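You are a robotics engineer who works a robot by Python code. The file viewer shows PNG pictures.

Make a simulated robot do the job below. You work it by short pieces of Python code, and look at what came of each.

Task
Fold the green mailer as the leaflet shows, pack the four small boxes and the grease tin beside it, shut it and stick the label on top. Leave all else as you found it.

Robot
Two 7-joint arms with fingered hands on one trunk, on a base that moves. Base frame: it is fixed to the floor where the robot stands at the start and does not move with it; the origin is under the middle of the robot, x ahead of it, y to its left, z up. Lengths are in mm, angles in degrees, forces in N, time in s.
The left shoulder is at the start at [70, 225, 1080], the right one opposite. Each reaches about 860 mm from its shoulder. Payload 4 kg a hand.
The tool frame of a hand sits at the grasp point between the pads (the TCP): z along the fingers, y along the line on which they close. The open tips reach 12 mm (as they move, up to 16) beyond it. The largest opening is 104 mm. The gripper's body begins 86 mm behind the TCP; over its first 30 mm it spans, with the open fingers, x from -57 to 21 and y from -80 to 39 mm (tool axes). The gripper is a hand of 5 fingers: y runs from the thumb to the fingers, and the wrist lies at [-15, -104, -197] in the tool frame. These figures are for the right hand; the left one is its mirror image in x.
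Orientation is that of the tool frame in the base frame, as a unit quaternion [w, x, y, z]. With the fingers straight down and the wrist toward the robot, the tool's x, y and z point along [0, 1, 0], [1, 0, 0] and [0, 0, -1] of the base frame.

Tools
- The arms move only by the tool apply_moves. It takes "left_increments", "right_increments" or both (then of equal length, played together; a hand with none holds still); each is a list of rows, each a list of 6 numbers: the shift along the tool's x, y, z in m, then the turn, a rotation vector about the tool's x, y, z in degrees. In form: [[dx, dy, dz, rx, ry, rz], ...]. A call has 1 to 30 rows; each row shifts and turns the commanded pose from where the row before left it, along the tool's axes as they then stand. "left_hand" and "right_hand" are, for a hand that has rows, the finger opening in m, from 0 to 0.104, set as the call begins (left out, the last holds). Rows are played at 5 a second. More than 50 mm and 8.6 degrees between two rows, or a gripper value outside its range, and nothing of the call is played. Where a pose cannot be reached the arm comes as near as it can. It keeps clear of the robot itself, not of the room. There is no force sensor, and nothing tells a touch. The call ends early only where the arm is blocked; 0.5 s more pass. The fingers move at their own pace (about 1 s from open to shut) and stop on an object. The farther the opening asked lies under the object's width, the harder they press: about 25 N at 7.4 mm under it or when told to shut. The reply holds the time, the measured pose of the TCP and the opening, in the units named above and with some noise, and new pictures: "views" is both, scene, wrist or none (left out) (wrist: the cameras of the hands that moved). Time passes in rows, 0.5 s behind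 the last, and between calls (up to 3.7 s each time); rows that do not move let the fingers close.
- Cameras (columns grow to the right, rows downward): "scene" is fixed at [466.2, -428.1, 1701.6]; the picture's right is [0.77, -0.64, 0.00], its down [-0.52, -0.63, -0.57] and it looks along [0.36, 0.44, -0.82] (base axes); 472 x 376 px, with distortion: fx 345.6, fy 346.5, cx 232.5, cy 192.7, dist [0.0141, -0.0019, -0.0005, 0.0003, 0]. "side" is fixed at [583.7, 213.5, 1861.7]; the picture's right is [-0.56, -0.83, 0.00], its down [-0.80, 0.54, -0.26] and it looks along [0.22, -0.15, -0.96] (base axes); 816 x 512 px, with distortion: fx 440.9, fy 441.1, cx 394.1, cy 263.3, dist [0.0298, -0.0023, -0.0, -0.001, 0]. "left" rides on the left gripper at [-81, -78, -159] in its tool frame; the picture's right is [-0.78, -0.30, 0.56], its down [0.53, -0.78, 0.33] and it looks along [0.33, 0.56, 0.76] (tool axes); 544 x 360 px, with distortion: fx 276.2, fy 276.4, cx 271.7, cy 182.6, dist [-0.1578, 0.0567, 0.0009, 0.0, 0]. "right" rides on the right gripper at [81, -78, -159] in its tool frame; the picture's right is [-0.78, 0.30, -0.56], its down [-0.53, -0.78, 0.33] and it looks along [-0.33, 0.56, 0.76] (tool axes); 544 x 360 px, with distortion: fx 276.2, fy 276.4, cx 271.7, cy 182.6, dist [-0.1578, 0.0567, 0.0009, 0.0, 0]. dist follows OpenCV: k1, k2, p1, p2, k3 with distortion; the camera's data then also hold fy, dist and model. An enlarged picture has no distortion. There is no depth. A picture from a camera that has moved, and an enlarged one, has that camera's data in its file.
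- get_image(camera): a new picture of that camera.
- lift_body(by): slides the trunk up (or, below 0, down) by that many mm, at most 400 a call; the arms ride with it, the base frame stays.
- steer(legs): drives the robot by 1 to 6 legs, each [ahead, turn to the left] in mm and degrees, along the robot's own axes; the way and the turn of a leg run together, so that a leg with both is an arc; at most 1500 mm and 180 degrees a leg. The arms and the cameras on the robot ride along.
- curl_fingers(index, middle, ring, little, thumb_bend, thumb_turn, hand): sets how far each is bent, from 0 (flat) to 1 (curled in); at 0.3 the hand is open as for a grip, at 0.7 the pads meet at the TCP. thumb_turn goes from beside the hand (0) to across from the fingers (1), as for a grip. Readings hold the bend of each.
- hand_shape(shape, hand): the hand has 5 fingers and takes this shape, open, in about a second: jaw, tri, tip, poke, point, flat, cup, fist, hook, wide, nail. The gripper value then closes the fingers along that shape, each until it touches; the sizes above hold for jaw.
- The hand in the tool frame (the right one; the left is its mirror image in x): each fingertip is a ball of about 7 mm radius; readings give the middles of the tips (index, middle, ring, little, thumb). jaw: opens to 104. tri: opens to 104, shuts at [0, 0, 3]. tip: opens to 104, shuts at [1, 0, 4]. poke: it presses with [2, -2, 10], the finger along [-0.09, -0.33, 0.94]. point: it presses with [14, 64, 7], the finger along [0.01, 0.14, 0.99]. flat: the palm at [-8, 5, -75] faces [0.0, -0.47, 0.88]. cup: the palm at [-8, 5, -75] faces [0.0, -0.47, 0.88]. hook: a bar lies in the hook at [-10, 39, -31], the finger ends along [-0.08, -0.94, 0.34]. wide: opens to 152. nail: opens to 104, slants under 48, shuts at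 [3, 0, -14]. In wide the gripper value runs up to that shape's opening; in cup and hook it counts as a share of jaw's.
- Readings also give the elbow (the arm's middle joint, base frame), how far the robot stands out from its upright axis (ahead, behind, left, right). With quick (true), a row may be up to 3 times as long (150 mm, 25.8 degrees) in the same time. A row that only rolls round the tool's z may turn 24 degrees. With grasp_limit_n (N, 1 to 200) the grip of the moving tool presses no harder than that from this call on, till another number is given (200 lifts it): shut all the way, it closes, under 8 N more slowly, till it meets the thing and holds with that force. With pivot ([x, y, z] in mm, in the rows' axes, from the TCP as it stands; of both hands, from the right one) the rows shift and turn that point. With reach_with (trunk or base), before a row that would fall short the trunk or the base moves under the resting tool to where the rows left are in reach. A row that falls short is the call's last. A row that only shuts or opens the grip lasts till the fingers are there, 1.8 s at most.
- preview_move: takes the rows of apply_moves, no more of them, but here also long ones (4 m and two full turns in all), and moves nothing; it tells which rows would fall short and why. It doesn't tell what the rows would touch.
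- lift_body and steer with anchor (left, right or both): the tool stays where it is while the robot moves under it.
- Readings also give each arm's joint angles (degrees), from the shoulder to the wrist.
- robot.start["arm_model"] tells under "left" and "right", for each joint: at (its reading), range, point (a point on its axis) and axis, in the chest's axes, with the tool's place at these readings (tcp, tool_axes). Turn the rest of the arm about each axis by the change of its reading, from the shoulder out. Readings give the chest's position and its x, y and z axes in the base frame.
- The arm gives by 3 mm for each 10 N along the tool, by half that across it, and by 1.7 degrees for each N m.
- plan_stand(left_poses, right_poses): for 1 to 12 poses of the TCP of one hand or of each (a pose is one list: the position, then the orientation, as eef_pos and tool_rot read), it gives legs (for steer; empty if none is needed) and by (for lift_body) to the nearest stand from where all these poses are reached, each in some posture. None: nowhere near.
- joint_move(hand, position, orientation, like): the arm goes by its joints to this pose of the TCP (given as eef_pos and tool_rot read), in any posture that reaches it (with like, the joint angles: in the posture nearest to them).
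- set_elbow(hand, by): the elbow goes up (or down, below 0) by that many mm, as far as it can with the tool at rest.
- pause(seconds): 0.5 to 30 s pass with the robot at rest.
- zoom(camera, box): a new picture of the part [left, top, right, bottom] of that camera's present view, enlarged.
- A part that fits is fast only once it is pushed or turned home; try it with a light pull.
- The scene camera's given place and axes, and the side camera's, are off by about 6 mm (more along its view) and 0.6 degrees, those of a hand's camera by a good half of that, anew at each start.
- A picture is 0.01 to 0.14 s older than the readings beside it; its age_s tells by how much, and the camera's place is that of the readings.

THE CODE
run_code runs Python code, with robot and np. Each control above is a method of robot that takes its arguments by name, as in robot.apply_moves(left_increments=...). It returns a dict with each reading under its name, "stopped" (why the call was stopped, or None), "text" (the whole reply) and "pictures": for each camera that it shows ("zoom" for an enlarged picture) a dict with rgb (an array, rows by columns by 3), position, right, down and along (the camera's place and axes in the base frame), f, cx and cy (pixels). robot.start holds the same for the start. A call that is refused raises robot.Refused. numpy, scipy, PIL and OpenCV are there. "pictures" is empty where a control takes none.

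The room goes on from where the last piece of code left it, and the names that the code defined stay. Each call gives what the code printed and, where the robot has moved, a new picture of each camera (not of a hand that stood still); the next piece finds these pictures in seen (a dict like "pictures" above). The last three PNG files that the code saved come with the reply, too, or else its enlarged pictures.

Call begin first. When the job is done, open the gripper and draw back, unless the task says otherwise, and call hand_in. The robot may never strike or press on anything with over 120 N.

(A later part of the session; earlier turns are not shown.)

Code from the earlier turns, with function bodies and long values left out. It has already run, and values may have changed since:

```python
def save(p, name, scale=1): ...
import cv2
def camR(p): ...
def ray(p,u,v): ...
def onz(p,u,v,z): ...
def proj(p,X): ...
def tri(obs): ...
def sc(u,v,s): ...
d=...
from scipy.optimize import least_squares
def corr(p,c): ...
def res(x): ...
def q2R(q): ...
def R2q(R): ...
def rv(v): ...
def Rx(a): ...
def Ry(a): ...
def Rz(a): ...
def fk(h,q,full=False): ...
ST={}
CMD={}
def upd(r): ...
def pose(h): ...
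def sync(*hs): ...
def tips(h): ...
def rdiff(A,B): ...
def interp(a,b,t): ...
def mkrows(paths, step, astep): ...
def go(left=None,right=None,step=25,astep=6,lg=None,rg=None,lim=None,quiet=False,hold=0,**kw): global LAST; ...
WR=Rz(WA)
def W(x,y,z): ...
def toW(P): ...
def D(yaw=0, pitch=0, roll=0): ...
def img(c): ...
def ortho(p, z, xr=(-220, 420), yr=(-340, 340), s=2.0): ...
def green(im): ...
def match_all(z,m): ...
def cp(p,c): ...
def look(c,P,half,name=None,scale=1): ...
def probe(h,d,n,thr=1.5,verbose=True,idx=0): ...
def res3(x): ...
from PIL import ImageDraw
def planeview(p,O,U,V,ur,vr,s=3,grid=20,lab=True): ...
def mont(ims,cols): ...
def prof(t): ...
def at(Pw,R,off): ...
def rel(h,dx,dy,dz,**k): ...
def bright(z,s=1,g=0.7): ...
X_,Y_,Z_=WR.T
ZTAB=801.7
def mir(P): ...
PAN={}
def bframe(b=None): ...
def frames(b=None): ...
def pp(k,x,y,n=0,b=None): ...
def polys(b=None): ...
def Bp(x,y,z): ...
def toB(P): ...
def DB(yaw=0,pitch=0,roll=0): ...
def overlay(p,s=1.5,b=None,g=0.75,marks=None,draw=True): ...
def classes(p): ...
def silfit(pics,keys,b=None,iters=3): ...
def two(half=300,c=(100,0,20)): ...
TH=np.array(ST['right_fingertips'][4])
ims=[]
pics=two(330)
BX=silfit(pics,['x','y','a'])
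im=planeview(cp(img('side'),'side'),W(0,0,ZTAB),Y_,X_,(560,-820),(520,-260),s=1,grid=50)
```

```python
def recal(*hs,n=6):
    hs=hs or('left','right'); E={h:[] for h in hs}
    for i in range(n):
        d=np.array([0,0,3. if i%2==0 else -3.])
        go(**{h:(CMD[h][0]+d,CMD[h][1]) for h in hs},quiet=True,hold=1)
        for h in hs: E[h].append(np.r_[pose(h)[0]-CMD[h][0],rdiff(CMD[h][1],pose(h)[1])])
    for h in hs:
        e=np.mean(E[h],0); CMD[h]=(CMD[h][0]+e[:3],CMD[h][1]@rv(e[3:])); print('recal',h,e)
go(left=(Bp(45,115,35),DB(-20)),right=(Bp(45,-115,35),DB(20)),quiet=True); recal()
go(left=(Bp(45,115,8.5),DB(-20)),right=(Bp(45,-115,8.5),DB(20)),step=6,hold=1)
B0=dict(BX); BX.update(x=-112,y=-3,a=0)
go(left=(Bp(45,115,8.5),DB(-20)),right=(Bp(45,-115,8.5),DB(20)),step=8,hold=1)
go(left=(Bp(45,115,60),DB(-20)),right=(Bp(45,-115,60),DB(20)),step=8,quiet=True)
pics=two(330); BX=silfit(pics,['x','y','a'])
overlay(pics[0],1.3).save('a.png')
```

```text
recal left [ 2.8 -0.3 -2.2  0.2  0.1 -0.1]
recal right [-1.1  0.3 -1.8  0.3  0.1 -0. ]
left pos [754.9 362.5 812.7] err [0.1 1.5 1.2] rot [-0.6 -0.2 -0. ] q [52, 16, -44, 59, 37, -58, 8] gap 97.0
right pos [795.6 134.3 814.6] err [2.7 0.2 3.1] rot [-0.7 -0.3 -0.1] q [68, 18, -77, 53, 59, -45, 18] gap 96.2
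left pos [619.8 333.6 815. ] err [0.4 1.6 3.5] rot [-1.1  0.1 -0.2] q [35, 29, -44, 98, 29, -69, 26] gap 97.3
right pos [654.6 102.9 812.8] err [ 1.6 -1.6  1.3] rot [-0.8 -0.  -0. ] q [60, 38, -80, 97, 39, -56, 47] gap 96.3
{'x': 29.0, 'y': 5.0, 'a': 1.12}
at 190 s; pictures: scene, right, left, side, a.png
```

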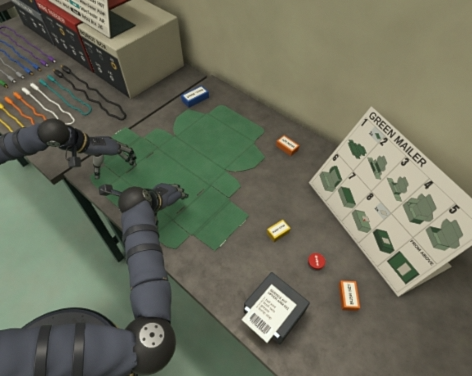

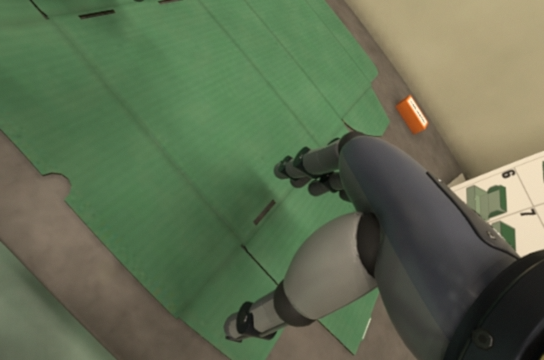

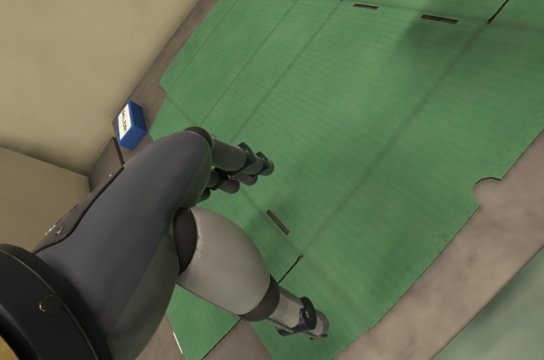

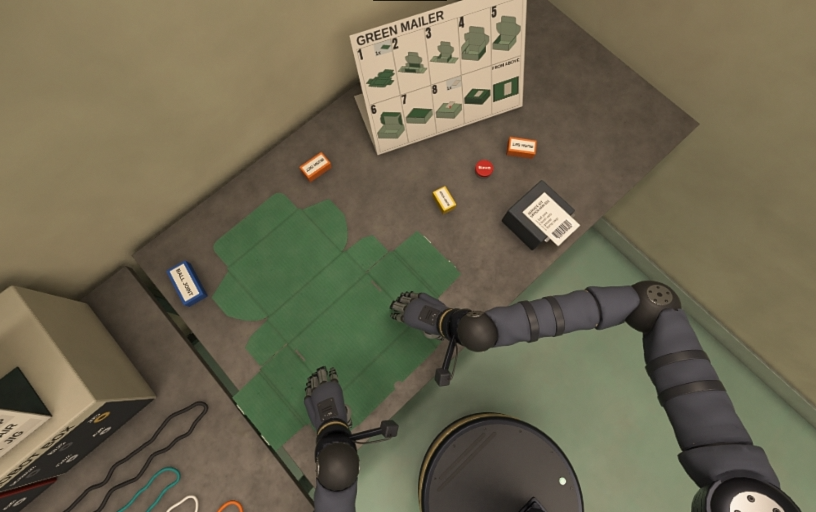

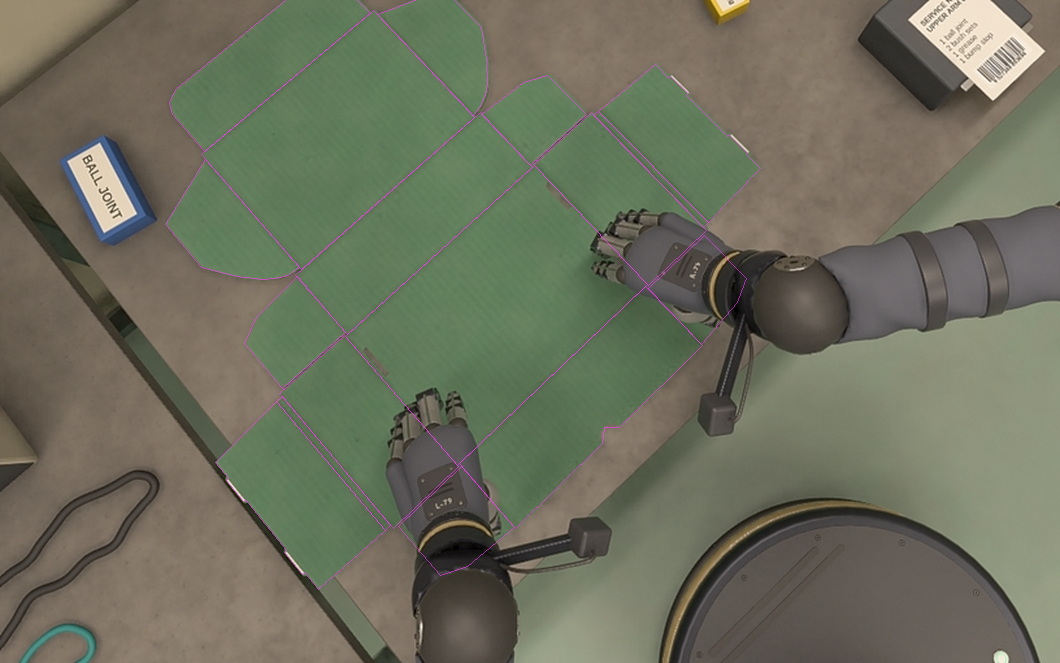

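```python
upd(robot.hand_shape(shape='flat',hand='right')); upd(robot.hand_shape(shape='flat',hand='left')); upd(robot.pause(seconds=1))
ML=np.array(ST['left_fingertips'][1]); MR=np.array(ST['right_fingertips'][1]); print(ST['left_fingertips'],ST['right_fingertips'])
def both(x,y,z,yaw=20,pitch=-10,**k): return go(left=at(Bp(x,y,z),DB(-yaw,pitch),ML),right=at(Bp(x,-y,z),DB(yaw,pitch),MR),**k)
both(55,90,25,quiet=True); both(55,90,2,step=6,hold=1); print(toB(tips('left')),toB(tips('right')))
B0=dict(BX); BX.update(x=-10,y=3,a=0.8)
both(55,90,2,step=6,hold=1); print(toB(tips('left')),toB(tips('right')))
pics=two(330); b=silfit(pics,['x','y','a'])
```

```text
[[-11.0, 92.9, -21.0], [9.5, 106.3, -19.8], [32.6, 96.7, -23.7], [53.8, 72.5, -32.5], [-41.5, 55.3, -47.2]] [[12.1, 93.4, -21.2], [-10.7, 106.3, -20.1], [-32.4, 97.1, -23.7], [-54.9, 76.1, -36.5], [41.1, 57.1, -46.5]]
left pos [661.3 348.7 804.7] err [0.  0.3 0.7] rot [-0.8  0.2  0. ] q [45, 22, -45, 79, 36, -74, 18] gap 0.0
right pos [699.5 116.3 804.3] err [-0.2 -0.2  0.6] rot [-0.9  0.1  0.3] q [65, 27, -80, 75, 55, -59, 31] gap 0.0
[[ 35.7  75.3   8. ]
 [ 57.6  90.5   5.7]
 [ 54.6 115.    9.7]
 [ 41.5 142.9  22.8]
 [ -4.7  59.1  38.8]] [[  35.3  -73.5    7.5]
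 [  56.   -90.7    5.2]
 [  54.2 -114.     9.4]
 [  44.2 -141.5   25.4]
 [  -4.4  -57.    38.2]]
left pos [624.  341.1 805.7] err [0.4 0.  1.7] rot [-1.1  0.  -0.4] q [41, 26, -46, 90, 35, -76, 23] gap 0.0
right pos [661.7 110.1 805. ] err [1.  1.1 1.3] rot [-1.  -0.1 -0. ] q [64, 32, -81, 87, 52, -61, 38] gap 0.0
[[ 36.7  75.5   8.6]
 [ 57.1  91.4   6.2]
 [ 54.9 115.4  11.2]
 [ 41.8 142.4  24.3]
 [ -4.1  59.2  40.2]] [[  36.5  -71.9    8.3]
 [  55.8  -90.3    4.4]
 [  55.5 -112.3   10.3]
 [  45.6 -139.8   26.2]
 [  -3.5  -55.5   38.9]]
{'x': 13.0, 'y': 5.0, 'a': 0.8}
at 200 s; pictures: scene, right, left, side, 328_zoom.png, 330_zoom.png
```

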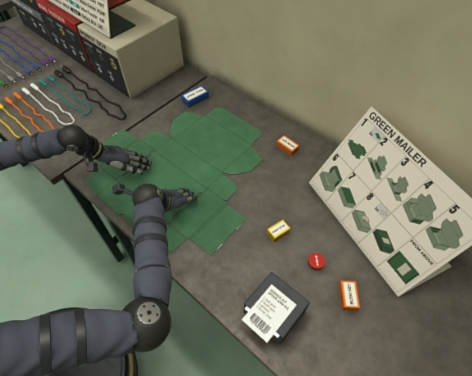

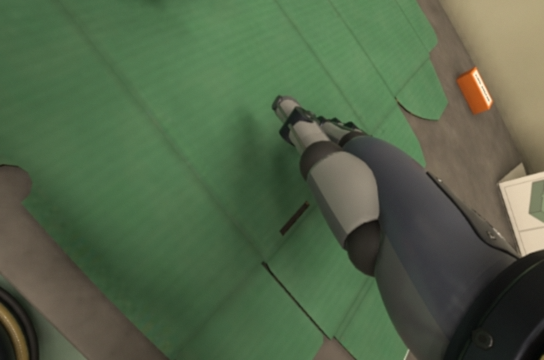

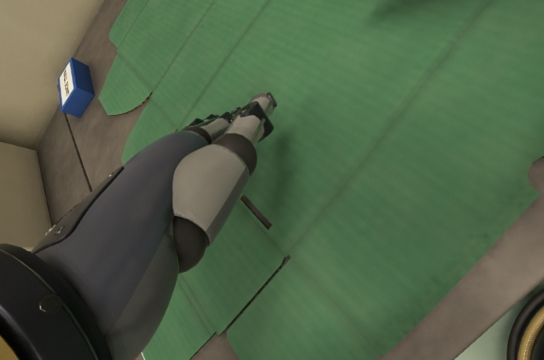

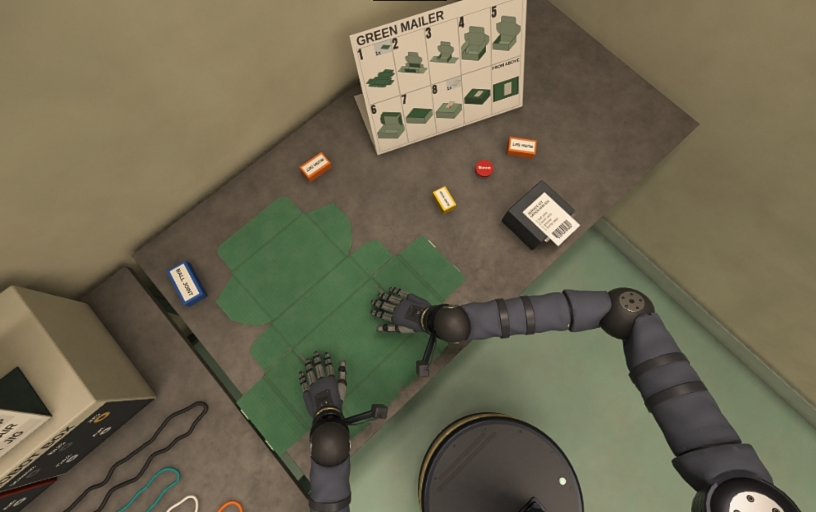

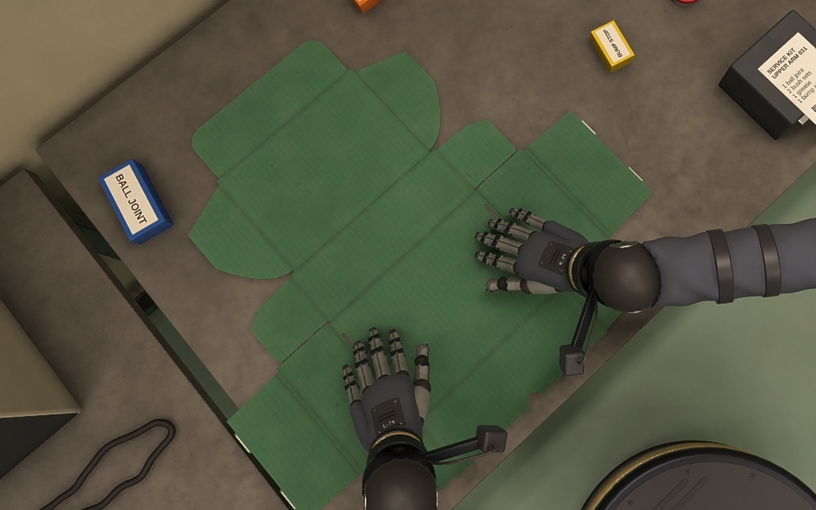

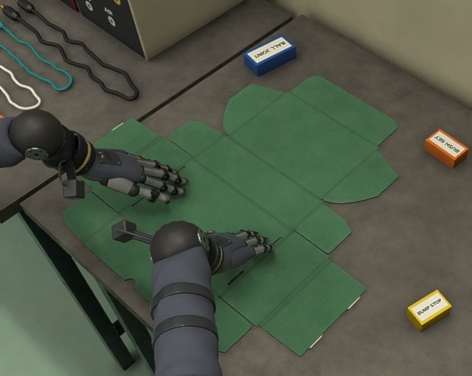

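```python
BX=b
def stroke(x0,L,z=0,dy=0,step=10):
    global BX
    go(left=(CMD['left'][0]+[0,0,25],CMD['left'][1]),right=(CMD['right'][0]+[0,0,25],CMD['right'][1]),quiet=True)
    both(x0,90,25,quiet=True); both(x0,90,z,step=8,quiet=True)
    d=WR@np.array([-L,dy,0.])
    go(left=(CMD['left'][0]+d,CMD['left'][1]),right=(CMD['right'][0]+d,CMD['right'][1]),step=step,quiet=True)
    BX=silfit(two(330,c=(60,0,0)),['x','y','a'],dict(BX,x=BX['x']-L*.4))
stroke(90,130,dy=-10)
```

```text
{'x': -96.0, 'y': -5.5, 'a': 1.55}
at 207 s; pictures: scene, right, left, side, 337_zoom.png, 339_zoom.png
```

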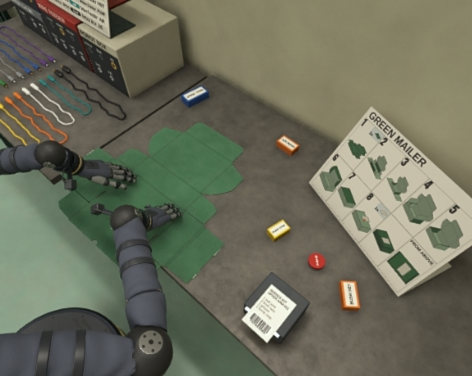

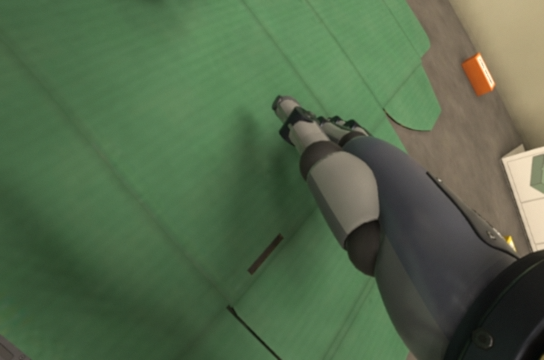

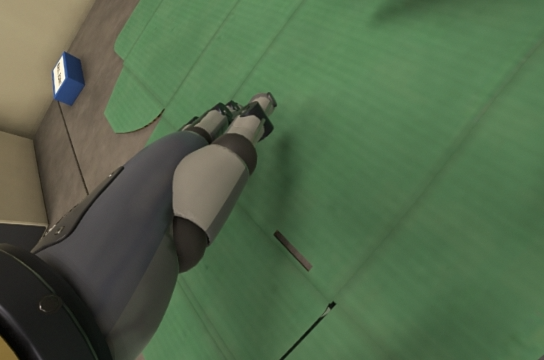

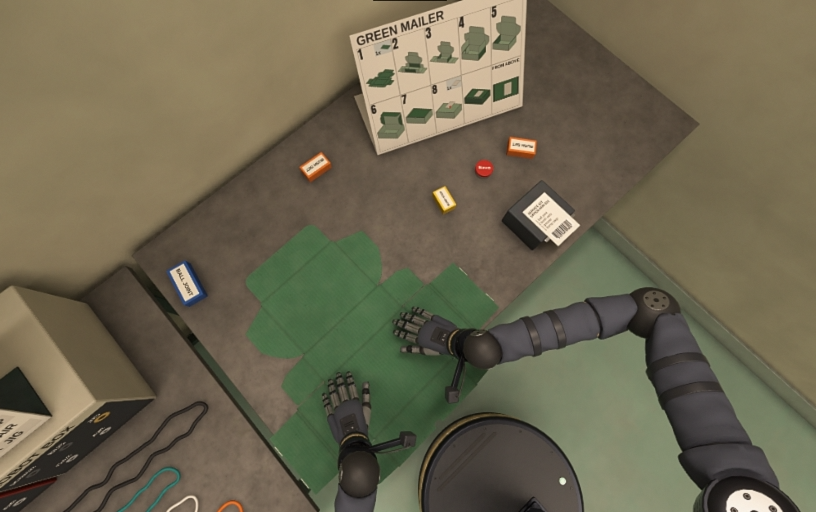

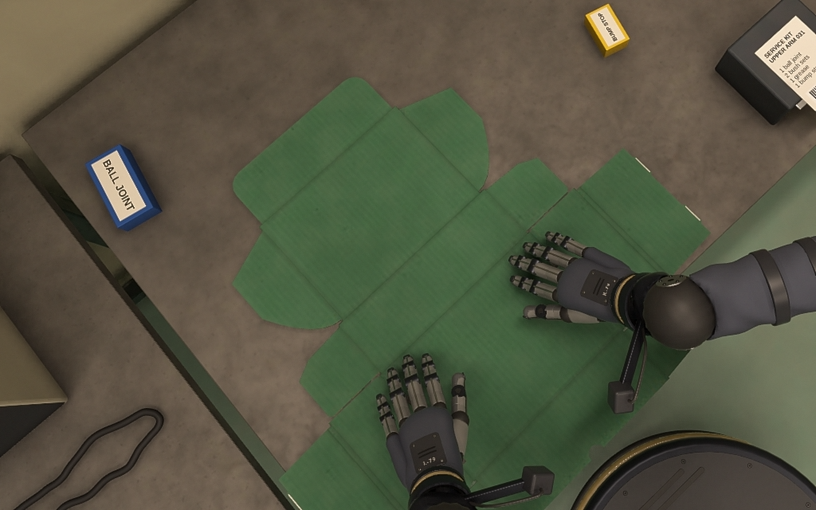

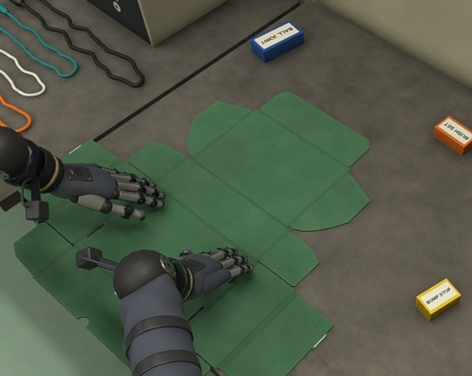

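```python
go(left=(CMD['left'][0]+[0,0,40],CMD['left'][1]),right=(CMD['right'][0]+[0,0,80],CMD['right'][1]),quiet=True)
def hookshape(h,g=30):
    upd(robot.hand_shape(shape='nail',hand=h)); go(**{h[0]+'g':g},hold=5,quiet=True)
    upd(robot.curl_fingers(index=0.95,hand=h)); upd(robot.pause(seconds=.5)); return np.array(ST[h+'_fingertips'][4])
TH=hookshape('right'); print(TH)
go(left=at(Bp(50,25,35),DB(-75,-10),ML),right=at(Bp(-195,-40,70),DB(0),TH))
go(left=at(Bp(50,25,-1),DB(-75,-10),ML),right=at(Bp(-195,-40,-16),DB(0),TH),step=10)
def fp(k,ang,x,y,n): return pp(k,x,y,n,dict(BX,**{k:ang}))
go(right=at(Bp(-156,-40,-14),DB(0),TH),step=8)
go(right=[at(fp('F',a,-156,-40,-9),DB(0),TH) for a in range(0,46,5)],step=8)
pics=two(200,c=(-40,0,20)); b=silfit(pics,['x','y','a','F'],dict(BX,F=45))
mont([overlay(pics[0],1,b),overlay(pics[1],1.35,b)],2).save('a.png')
```

```text
[  1.2 -22.9 -15.7]
left pos [598.1 339.5 834.4] err [-0.4  0.7 -2.6] rot [ 0.  -0.1 -0.1] q [48, 30, -48, 85, 68, -80, -35] gap 96.1
right pos [445.9 139.6 855.9] err [ 0.5 -1.6 -1.4] rot [-0.3 -0.   0.1] q [56, 29, -88, 134, 20, -103, 92] gap 21.3
left pos [598.6 340.1 803.2] err [0.1 1.3 2.2] rot [-1.2  0.2 -0.1] q [45, 30, -48, 82, 67, -75, -38] gap 96.1
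right pos [445.5 140.7 772.4] err [ 0.1 -0.5  1.1] rot [-0.5 -0.  -0. ] q [49, 30, -95, 124, 9, -92, 93] gap 21.3
right pos [478.7 147.4 773.8] err [-5.2 -0.6  0.5] rot [-0.2 -0.1 -0.2] q [52, 30, -93, 119, 13, -87, 91] gap 24.4
right pos [496.5 150.6 829.4] err [-1.9  0.1 -2.4] rot [-0.2 -0.1  0.1] q [57, 30, -88, 123, 21, -92, 88] gap 21.0
{'x': -88.25, 'y': -9.0, 'a': 0.05, 'F': -2.0}
at 222 s; pictures: scene, right, left, side, a.png
```

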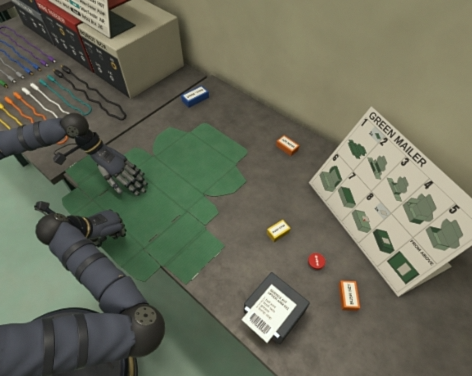

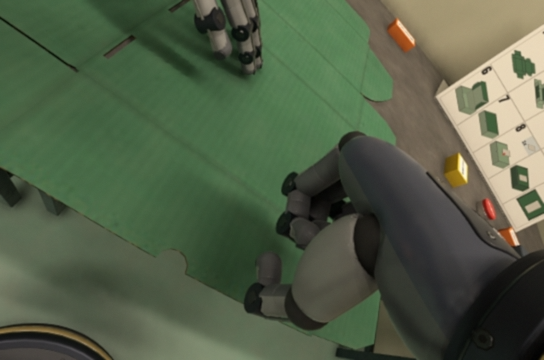

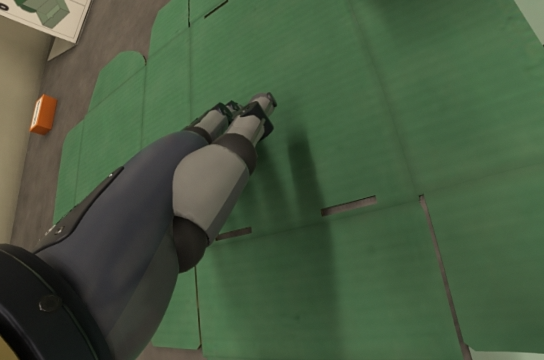

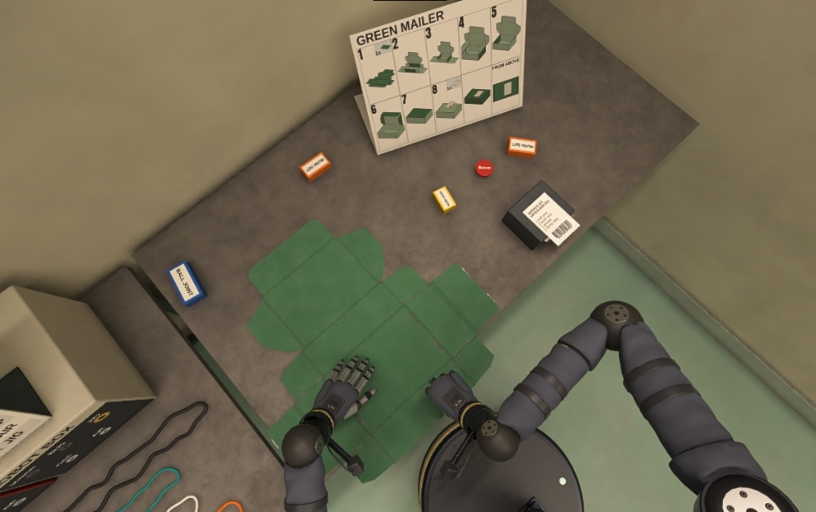

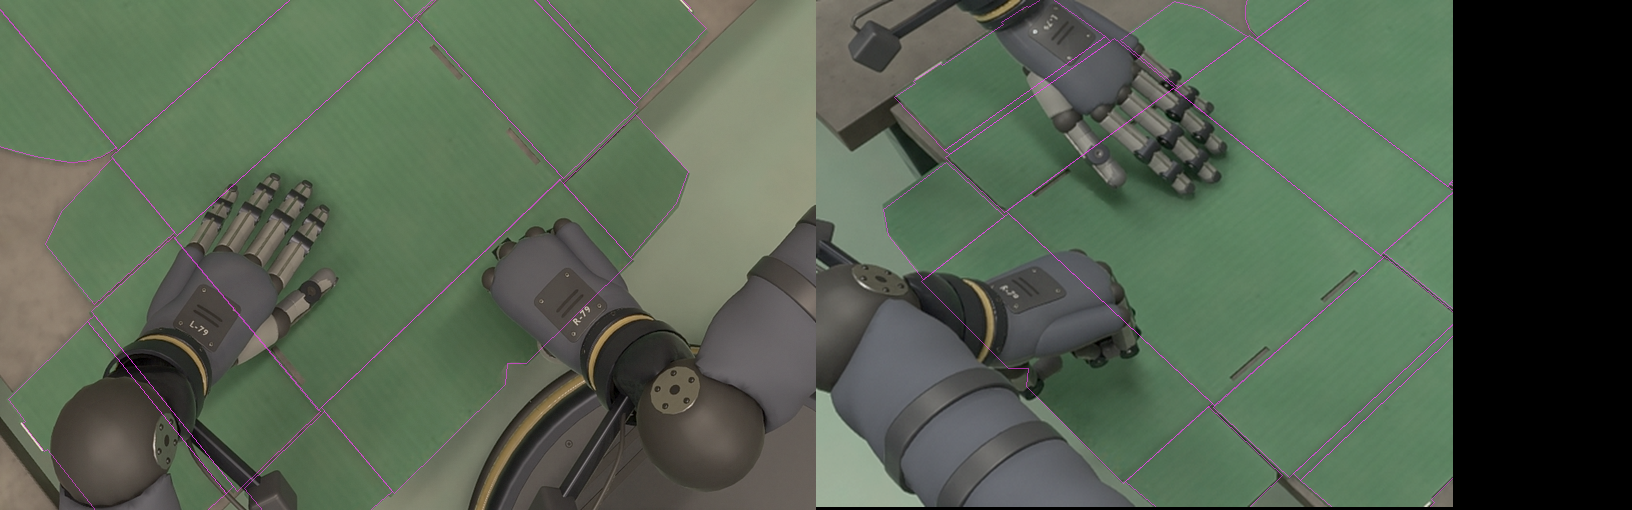

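```python
BX=dict(b,F=0)
MCP=np.array([[9,32,-79],[-10,36,-79],[-28,31,-81],[-44,22,-88.]]); FL=np.array([[46,25.5,17],[49,28,17.5],[46,26,17],[38,20,16.]])
def fingerpts(i,tip):
    m=MCP[i]; l=FL[i]; d=np.hypot(*(tip-m)[1:]); best=None
    ps=np.radians(np.linspace(0,110,111)); y=l[0]+l[1]*np.cos(ps)+l[2]*np.cos(1.75*ps); z=l[1]*np.sin(ps)+l[2]*np.sin(1.75*ps)
    k=np.argmin(abs(np.hypot(y,z)-d)); a0=np.arctan2(tip[2]-m[2],tip[1]-m[1])-np.arctan2(z[k],y[k])
    P=[m]
    for j,a in enumerate([a0,a0+ps[k]]):
        q=P[-1]+[0,l[j]*np.cos(a),l[j]*np.sin(a)]; q[0]=m[0]+(tip[0]-m[0])*l[:j+1].sum()/l.sum(); P.append(q)
    return P+[tip]
def thumbpts(tip):
    c=np.array([4,-27,-95.]); l=[46,33,21]
    if tip[0]>30: return [c+[10,0,0]+(tip-c-[10,0,0])*t for t in(0,.46,.79,1)]
    def f(a):
        e=c[1:]+sum(L*np.array([np.sin(t),np.cos(t)]) for L,t in zip(l,np.cumsum(a)))-tip[1:]
        return np.r_[e,(a[1]-.37)*1.5,min(0,a[0]+.39)*200*(tip[1]>-45),min(0,a[2])*30]
    a=np.cumsum(least_squares(f,[-.3,.4,.8]).x); P=[c]
    for j in range(2):
        q=P[-1]+[0,l[j]*np.sin(a[j]),l[j]*np.cos(a[j])]; q[0]=c[0]+(tip[0]-c[0])*sum(l[:j+1])/100; P.append(q)
    return P+[tip]
def handmodel(h,ft=None):
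    ft=np.array(ST[h+'_fingertips'] if ft is None else ft,float).copy()
    if h=='left': ft[:,0]*=-1
    Sx=[]
    def cap(n,a,b,r0,r1):
        a=np.array(a,float);b=np.array(b,float); m=max(2,int(np.linalg.norm(b-a)/(0.6*min(r0,r1)))+1)
        for t in np.linspace(0,1,m): Sx.append((n,a+(b-a)*t,r0+(r1-r0)*t))
    for i,n in enumerate(['idx','mid','ring','lit']):
        P=fingerpts(i,ft[i]); cap(n+'1',P[0],P[1],9.5,8.5); cap(n+'2',P[1],P[2],8.5,7.5); cap(n+'3',P[2],P[3],7.5,7)
        cap('palm',MCP[i]+[0,-4,-3],[MCP[i][0]*.6-8,-45,-118],11,17)
    P=thumbpts(ft[4]); cap('th1',P[0],P[1],14,12); cap('th2',P[1],P[2],9,9); cap('th3',P[2],P[3],9,7.3)
    cap('wrist',[-15,-68,-149],[-15,-104,-197],36,43); cap('cam',[88,-86,-170],[88,-86,-171],25,25); cap('rod',[20,-80,-165],[85,-86,-170],8,8)
    C=np.array([s[1] for s in Sx]); 
    if h=='left': C[:,0]*=-1
    return np.array([s[0] for s in Sx]),C,np.array([s[2] for s in Sx])
from matplotlib.path import Path as MPath
def pdist(Pw,k,T):
    t,R=T[k]; q=(Pw-t)@R; poly=np.array(PAN[k][3],float); a=poly; b=np.roll(poly,-1,0); d=b-a; L2=(d*d).sum(1)+1e-9
    tt=np.clip(((q[:,None,:2]-a)*d).sum(2)/L2,0,1); e=np.linalg.norm(q[:,None,:2]-(a+tt[...,None]*d),axis=2).min(1)
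    e[MPath(poly).contains_points(q[:,:2])]=0
    return np.hypot(e,q[:,2]+.5)-.75
def clear(H,ps,b=None,thr=6,skip=(),other=None,show=True):
    n,C,r=H; Pw=ps[0]+C@ps[1].T; T=frames(b); out=[]
    for k in PAN:
        if k in skip: continue
        d=pdist(Pw,k,T)-r
        for nm in set(n[d<thr]): out.append((round(float(d[n==nm].min()),1),str(nm),k))
    w=toW(Pw); d=np.hypot(np.maximum(0,-175-w[:,0]),np.maximum(w[:,2]-ZTAB,0))-r; d[w[:,2]<760]=99
    for nm in set(n[d<thr]): out.append((round(float(d[n==nm].min()),1),str(nm),'table'))
    if other:
        (n2,C2,r2),p2=other; Q=p2[0]+C2@p2[1].T; d=np.linalg.norm(Pw[:,None]-Q,axis=2)-r[:,None]-r2
        i,j=np.unravel_index(d.argmin(),d.shape)
        if d[i,j]<25: out.append((round(float(d[i,j]),1),str(n[i]),'other:'+str(n2[j])))
    out.sort(); return out[:6]
HR=handmodel('right'); HL=handmodel('left')
for a in range(0,136,15):
    ps=at(fp('F',a,-155,-40,-9),DB(0,max(0,35-a*.5)),TH); bb=dict(BX,F=a)
    print(a,clear(HR,ps,bb,other=(HL,CMD['left'])),clear(HL,CMD['left'],bb,skip=['base']))
z=look('scene',pose('right')[0]+[0,0,60],170); im=bright(z,2.2); d=ImageDraw.Draw(im,'RGBA')
for h,H in(('right',HR),('left',HL)):
    p,R=pose(h); Pw=p+H[1]@R.T; uv=proj(z,Pw)*2.2; rr=H[2]*z['f']/np.linalg.norm(Pw-z['position'],axis=1)*2.2
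    for (u,v),q in zip(uv,rr): d.ellipse([u-q,v-q,u+q,v+q],outline=(255,255,0,70))
im.save('a.png')
```

```text
Traceback (most recent call last):
  File "code32", line 37, in <module>
    from matplotlib.path import Path as MPath
ModuleNotFoundError: No module named 'matplotlib'
at 222 s; pictures: none, as the robot has not moved
```

```python
def inpoly(q,poly):
    a=poly;b=np.roll(poly,-1,0); x=q[:,0:1];y=q[:,1:2]
    c=((a[:,1]>y)!=(b[:,1]>y))&(x<(b[:,0]-a[:,0])*(y-a[:,1])/(b[:,1]-a[:,1]+1e-12)+a[:,0])
    return c.sum(1)%2==1
def pdist(Pw,k,T):
    t,R=T[k]; q=(Pw-t)@R; poly=np.array(PAN[k][3],float); a=poly; b=np.roll(poly,-1,0); d=b-a; L2=(d*d).sum(1)+1e-9
    tt=np.clip(((q[:,None,:2]-a)*d).sum(2)/L2,0,1); e=np.linalg.norm(q[:,None,:2]-(a+tt[...,None]*d),axis=2).min(1)
    e[inpoly(q[:,:2],poly)]=0
    return np.hypot(e,q[:,2]+.5)-.75
def clear(H,ps,b=None,thr=6,skip=(),other=None):
    n,C,r=H; Pw=ps[0]+C@ps[1].T; T=frames(b); out=[]
    for k in PAN:
        if k in skip: continue
        d=pdist(Pw,k,T)-r
        for nm in set(n[d<thr]): out.append((round(float(d[n==nm].min()),1),str(nm),k))
    w=toW(Pw); d=np.hypot(np.maximum(0,-175-w[:,0]),np.maximum(w[:,2]-ZTAB,0))-r; d[w[:,2]<760]=99
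    for nm in set(n[d<thr]): out.append((round(float(d[n==nm].min()),1),str(nm),'table'))
    if other:
        (n2,C2,r2),p2=other; Q=p2[0]+C2@p2[1].T; d=np.linalg.norm(Pw[:,None]-Q,axis=2)-r[:,None]-r2
        i,j=np.unravel_index(d.argmin(),d.shape)
        if d[i,j]<25: out.append((round(float(d[i,j]),1),str(n[i]),'other:'+str(n2[j])))
    out.sort(); return ' '.join('%s/%s:%.0f'%(a,k,v) for v,a,k in out[:6])
HR=handmodel('right'); HL=handmodel('left')
for a in range(0,136,15):
    ps=at(fp('F',a,-155,-40,-9),DB(0,max(0,35-a*.5)),TH); bb=dict(BX,F=a)
    print(a,clear(HR,ps,bb,other=(HL,CMD['left'])),'|',clear(HL,CMD['left'],bb,skip=['base']))
z=look('scene',pose('right')[0]+[0,0,60],220); im=bright(z,2.2); d=ImageDraw.Draw(im,'RGBA')
for h,H in(('right',HR),('left',HL)):
    p,R=pose(h); Pw=p+H[1]@R.T; uv=proj(z,Pw)*2.2; rr=H[2]*z['f']/np.linalg.norm(Pw-z['position'],axis=1)*2.2
    for (u,v),q in zip(uv,rr): d.ellipse([u-q,v-q,u+q,v+q],outline=(255,255,0,70))
im.save('a.png')
```

```text
0 th3/F:1 | mid3/table:-7 ring3/table:-1 idx3/table:0
15 th3/F:1 | mid3/table:-7 ring3/table:-1 idx3/table:0
30 th3/F:1 | mid3/table:-7 ring3/table:-1 idx3/table:0
45 th3/F:1 | mid3/table:-7 ring3/table:-1 idx3/table:0
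60 th3/F:1 | mid3/table:-7 ring3/table:-1 idx3/table:0
75 th3/F:1 | mid3/table:-7 ring3/table:-1 idx3/table:0
90 th3/F:1 idx2/F:6 idx3/F:6 | mid3/table:-7 ring3/table:-1 idx3/table:0
105 th3/F:1 | mid3/table:-7 ring3/table:-1 idx3/table:0
120 th3/F:1 | mid3/table:-7 ring3/table:-1 idx3/table:0
135 th3/F:0 | mid3/table:-7 ring3/table:-1 idx3/table:0 th2/F:0 th1/F:2 th3/F:4
at 222 s; pictures: a.png
```

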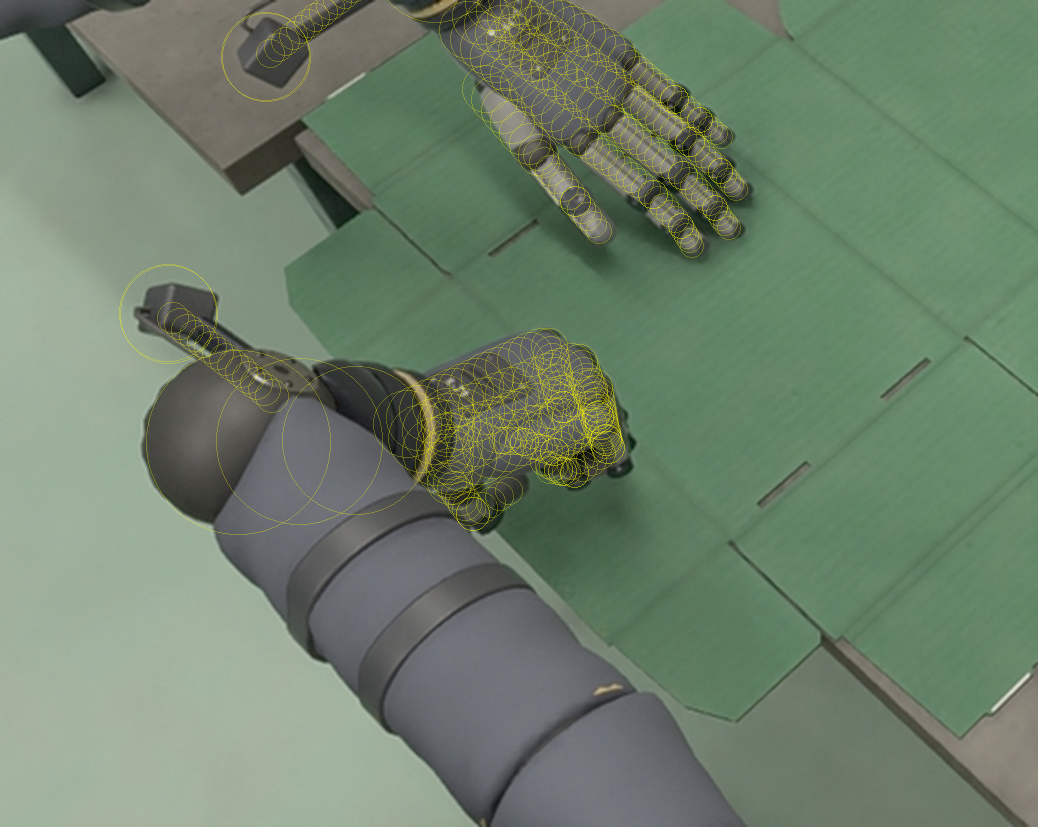

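```python
go(right=at(Bp(-195,-40,50),DB(0,35),TH),quiet=True)
go(right=at(Bp(-190,-40,-18),DB(0,35),TH),step=12,quiet=True)
go(right=at(Bp(-153,-40,-16),DB(0,35),TH),step=8)
def fpose(a,r=70,n=-9): return at(fp('F',a,-84-r,-40,n),DB(0,max(0,35-a*.4)),TH)
go(right=[fpose(a) for a in range(0,46,5)],step=8)
def show(b=None,half=200,c=(-20,0,30),keys=None,draw=True,name='a.png'):
    pics=two(half,c); b=b or BX
    if keys: b=silfit(pics,keys,b)
    mont([overlay(pics[0],1,b,draw=draw),overlay(pics[1],1.35,b,draw=draw)],2).crop((0,0,816+638,510)).save(name); global PICS; PICS=pics; return b
b=show(dict(BX,F=45),keys=['x','y','a','F'])
```

```text
right pos [499.3 149.8 786.5] err [ 1.1 -0.2 -0.8] rot [0. 0. 0.] q [41, 28, -103, 116, -36, -94, 101] gap 21.0
right pos [507.8 151.5 835.8] err [-2.1 -0.3 -2. ] rot [-0.2 -0.  -0. ] q [48, 29, -89, 125, -6, -95, 88] gap 21.9
{'x': -88.5, 'y': -9.5, 'a': 0.05, 'F': 26.0}
at 230 s; pictures: scene, right, left, side, a.png
```

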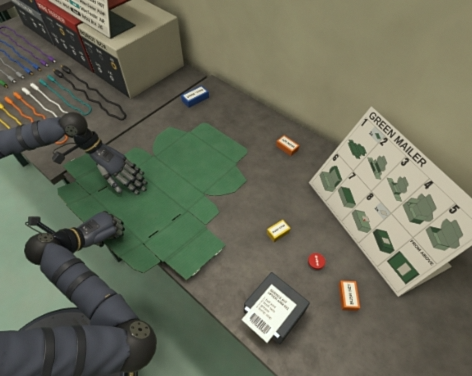

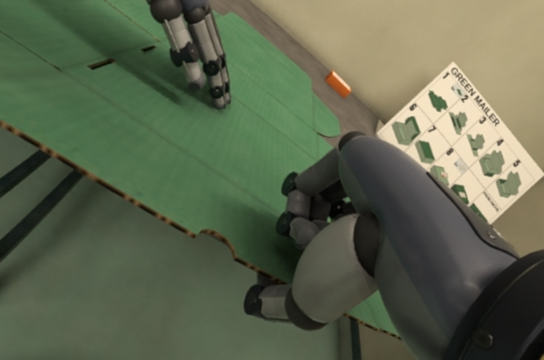

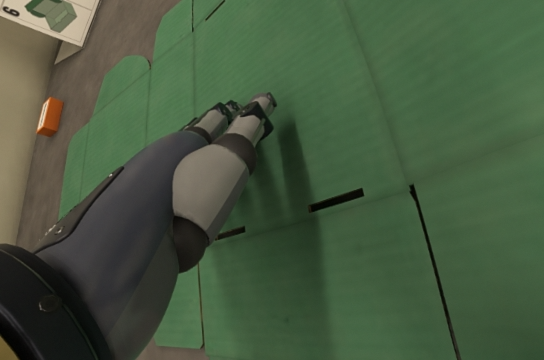

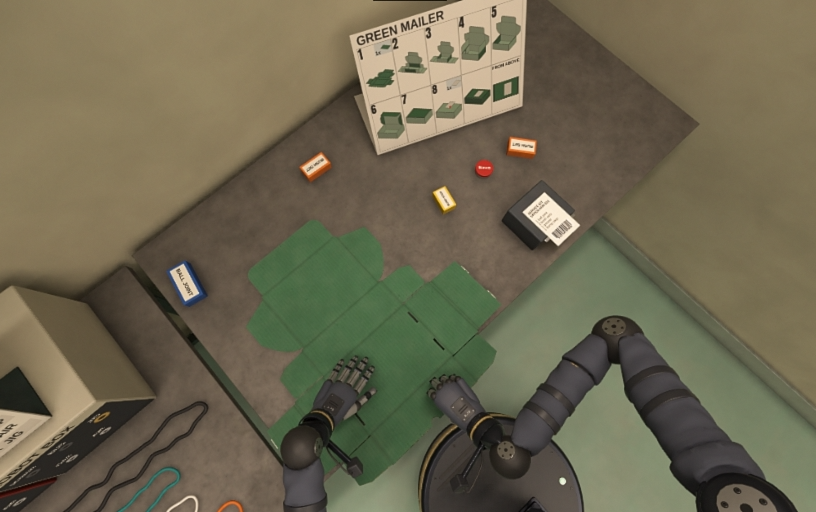

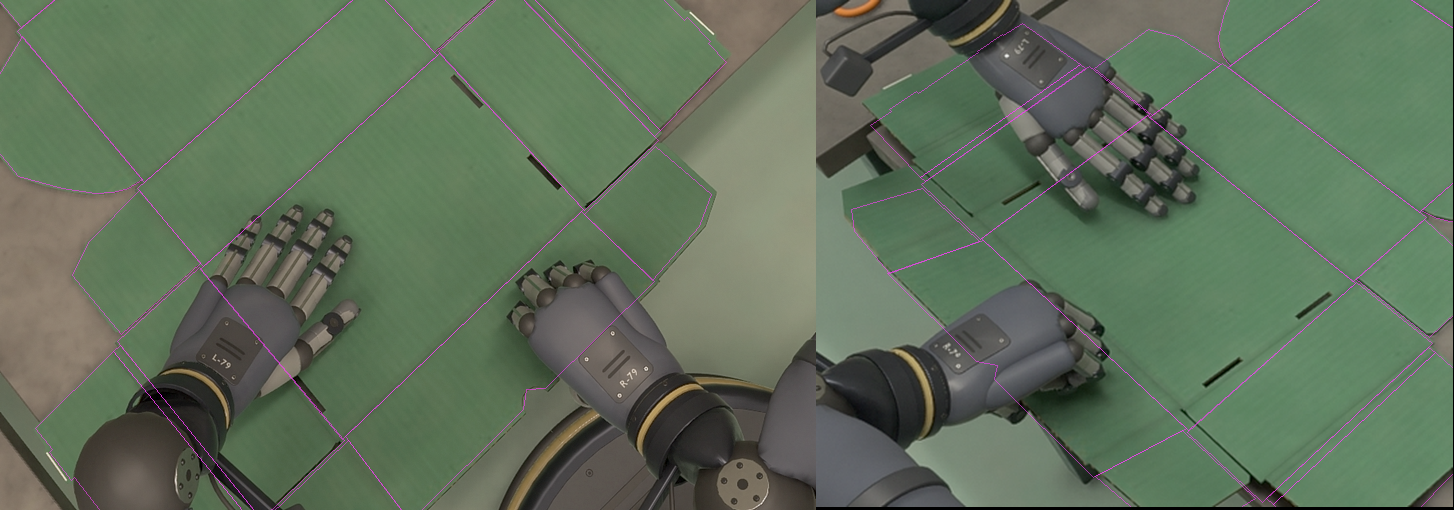

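```python
go(right=[fpose(a) for a in range(45,-1,-15)],step=12,quiet=True)
go(left=at(Bp(50,25,25),DB(-75,-10),ML),quiet=True)
RL=DB(-88,-15)
go(left=at(Bp(-8,30,25),RL,ML),quiet=True); go(left=at(Bp(-8,30,-3),RL,ML),step=8)
HL=handmodel('left')
for a in (60,90,100): print(a,clear(HR,fpose(a),dict(BX,F=a),other=(HL,pose('left'))),'|',clear(HL,pose('left'),dict(BX,F=a),skip=['base']))
go(right=[fpose(a) for a in range(0,91,5)],step=8)
b=show(dict(BX,F=90),keys=['x','y','a'])
```

```text
left pos [573.6 345.5 811. ] err [-1.2  3.5  2.6] rot [-1.6  0.5 -0.1] q [48, 30, -51, 84, 70, -82, -48] gap 0.1
60 th3/F:1 | mid3/table:-2 idx3/table:1 ring3/table:3
90 th3/F:1 idx2/F:5 idx3/F:5 | mid3/table:-2 idx3/table:1 ring3/table:3
100 th3/F:1 idx2/F:5 idx3/F:5 | mid3/table:-2 idx3/table:1 ring3/table:3
right pos [551.3 159.1 855.8] err [-1.4  0.9 -1.5] rot [-0.4  0.2 -0.1] q [55, 27, -76, 115, 24, -92, 77] gap 22.3
{'x': -86.25, 'y': -6.0, 'a': 0.8}
at 239 s; pictures: scene, right, left, side, a.png
```

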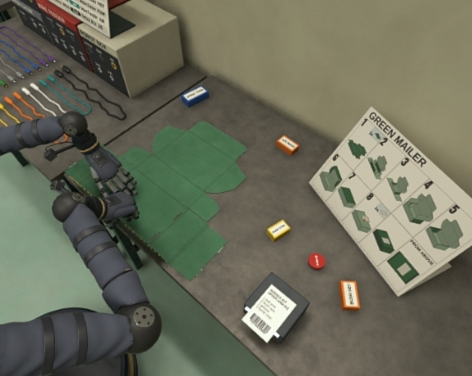

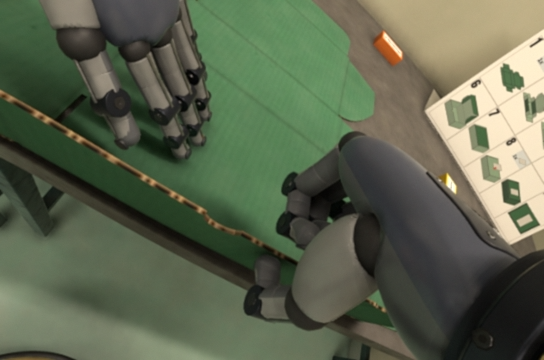

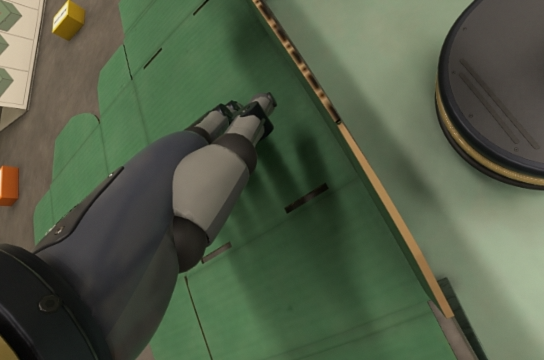

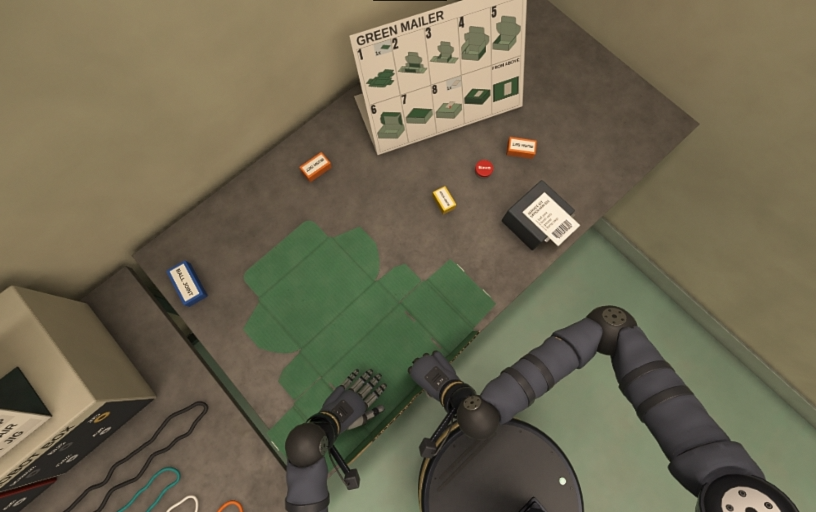

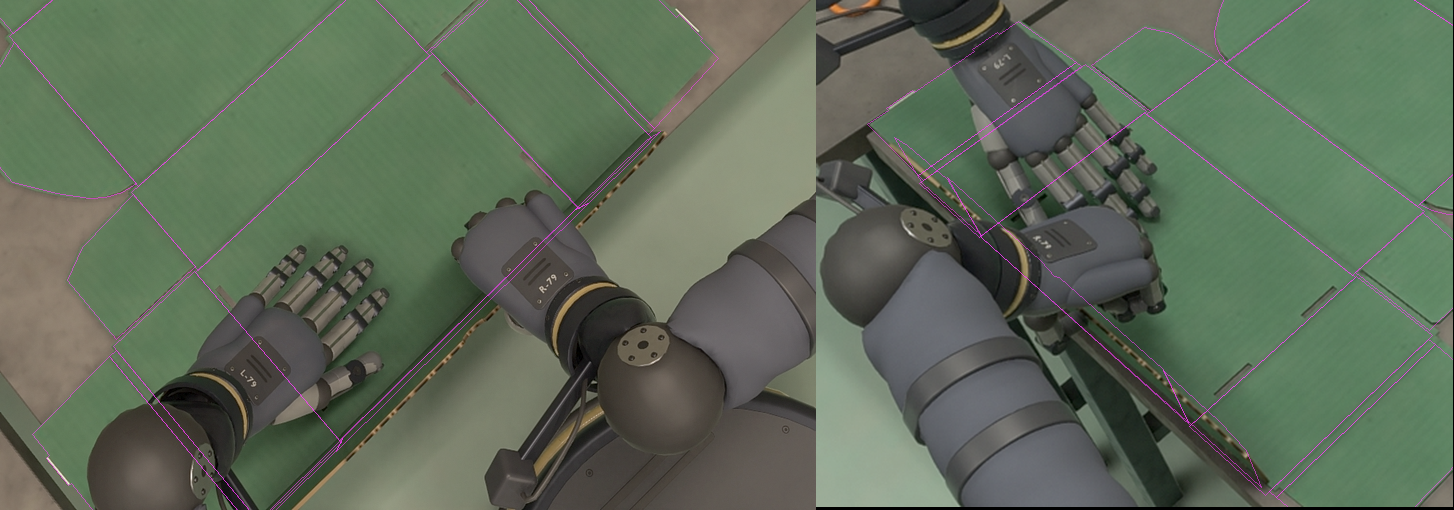

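```python
BX=dict(b)
def tanmap(p):
    im=np.asarray(p['rgb']).astype('f4'); r,g,bl=im[...,0],im[...,1],im[...,2]
    t=((r>g*1.1)&(r>bl*1.55)&(r<g*1.6)&(r>45)).astype('f4'); return cv2.GaussianBlur(t,(0,0),1.5)
def kids(k): return [k]+[c for j in PAN if PAN[j][0]==k for c in kids(j)]
def edgepts(ks,b):
    PL=polys(b); out=[]
    for k in ks:
        P=PL[k]; Q=np.roll(P,-1,0)
        for a,c in zip(P,Q):
            n=max(2,int(np.linalg.norm(c-a)/3)); out.append(a+(c-a)*np.linspace(0,1,n,endpoint=False)[:,None])
    return np.vstack(out)
def scan(k,pics,lo,hi,b=None,ks=None,st=1):
    b=b or BX; A=np.arange(lo,hi,st); res=[]
    for p in pics:
        t=tanmap(p); sc_=[]
        for a in A:
            P=edgepts(ks or kids(k),dict(b,**{k:a})); uv=proj(p,P); ok=((P-p['position'])@p['along']>20)&(uv[:,0]>0)&(uv[:,1]>0)&(uv[:,0]<t.shape[1]-1)&(uv[:,1]<t.shape[0]-1)
            sc_.append(t[uv[ok,1].round().astype(int),uv[ok,0].round().astype(int)].sum())
        res.append(np.array(sc_))
    print(k,[(float(A[s.argmax()]),round(float(s.max()))) for s in res]); return float(A[sum(res).argmax()])
def wr(h): return cp(img(h),h)
scan('F',PICS+[wr('left'),wr('right')],30,130)
go(right=[fpose(a) for a in range(90,24,-5)],step=8,quiet=True)
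for t in range(2):
    P4=two(200,(-20,0,30))+[wr('left'),wr('right')]; a=scan('F',P4,10,130); robot.pause(seconds=5)
b=show(dict(BX,F=a))
```

```text
F [(85.0, 64), (85.0, 30), (83.0, 93), (86.0, 37)]
F [(36.0, 1), (10.0, 0), (34.0, 4), (32.0, 31)]
F [(35.0, 1), (36.0, 0), (37.0, 3), (32.0, 36)]
at 253 s; pictures: scene, right, side, a.png
```

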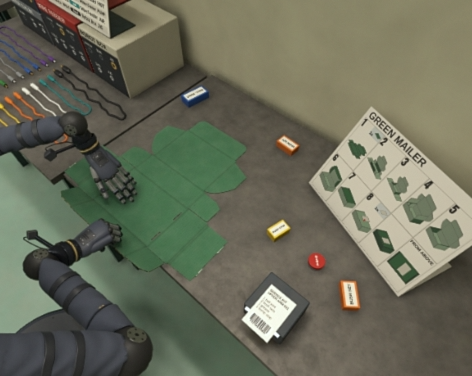

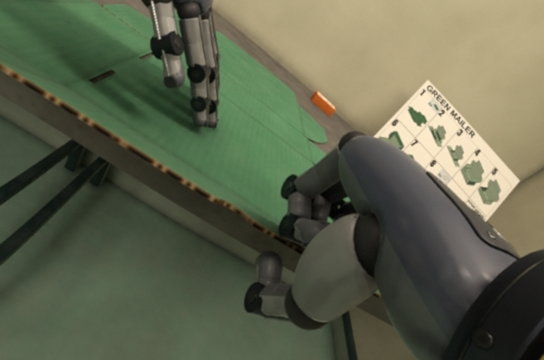

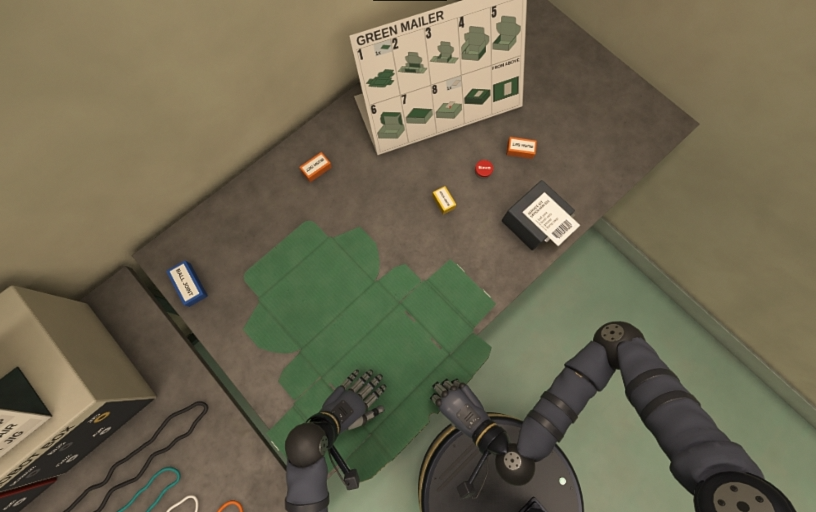

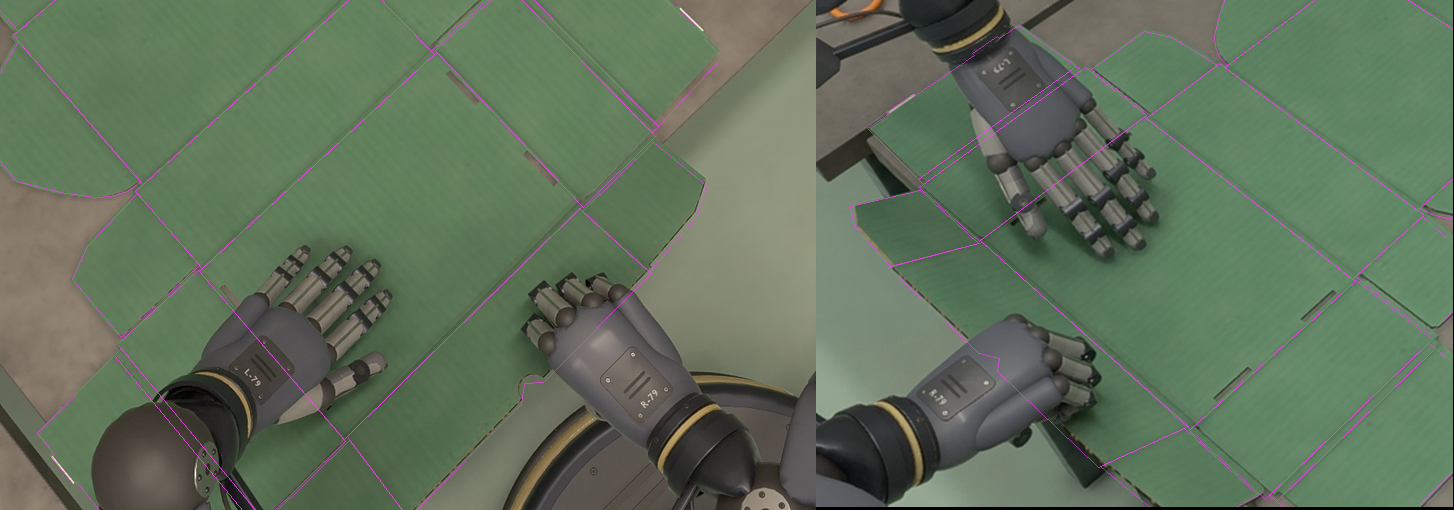

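```python
go(right=fpose(35,r=125),step=10,quiet=True)
go(right=at(Bp(-200,-40,130),DB(0,0),TH),quiet=True)
for t in range(2):
    P4=two(200,(-20,0,30))+[wr('left'),wr('right')]; a=scan('F',P4,10,130); robot.pause(seconds=5)
b=show(dict(BX,F=a))
```

```text
F [(41.0, 9), (41.0, 1), (41.0, 9), (38.0, 26)]
F [(41.0, 9), (41.0, 2), (41.0, 10), (38.0, 27)]
at 267 s; pictures: scene, right, side, a.png
```

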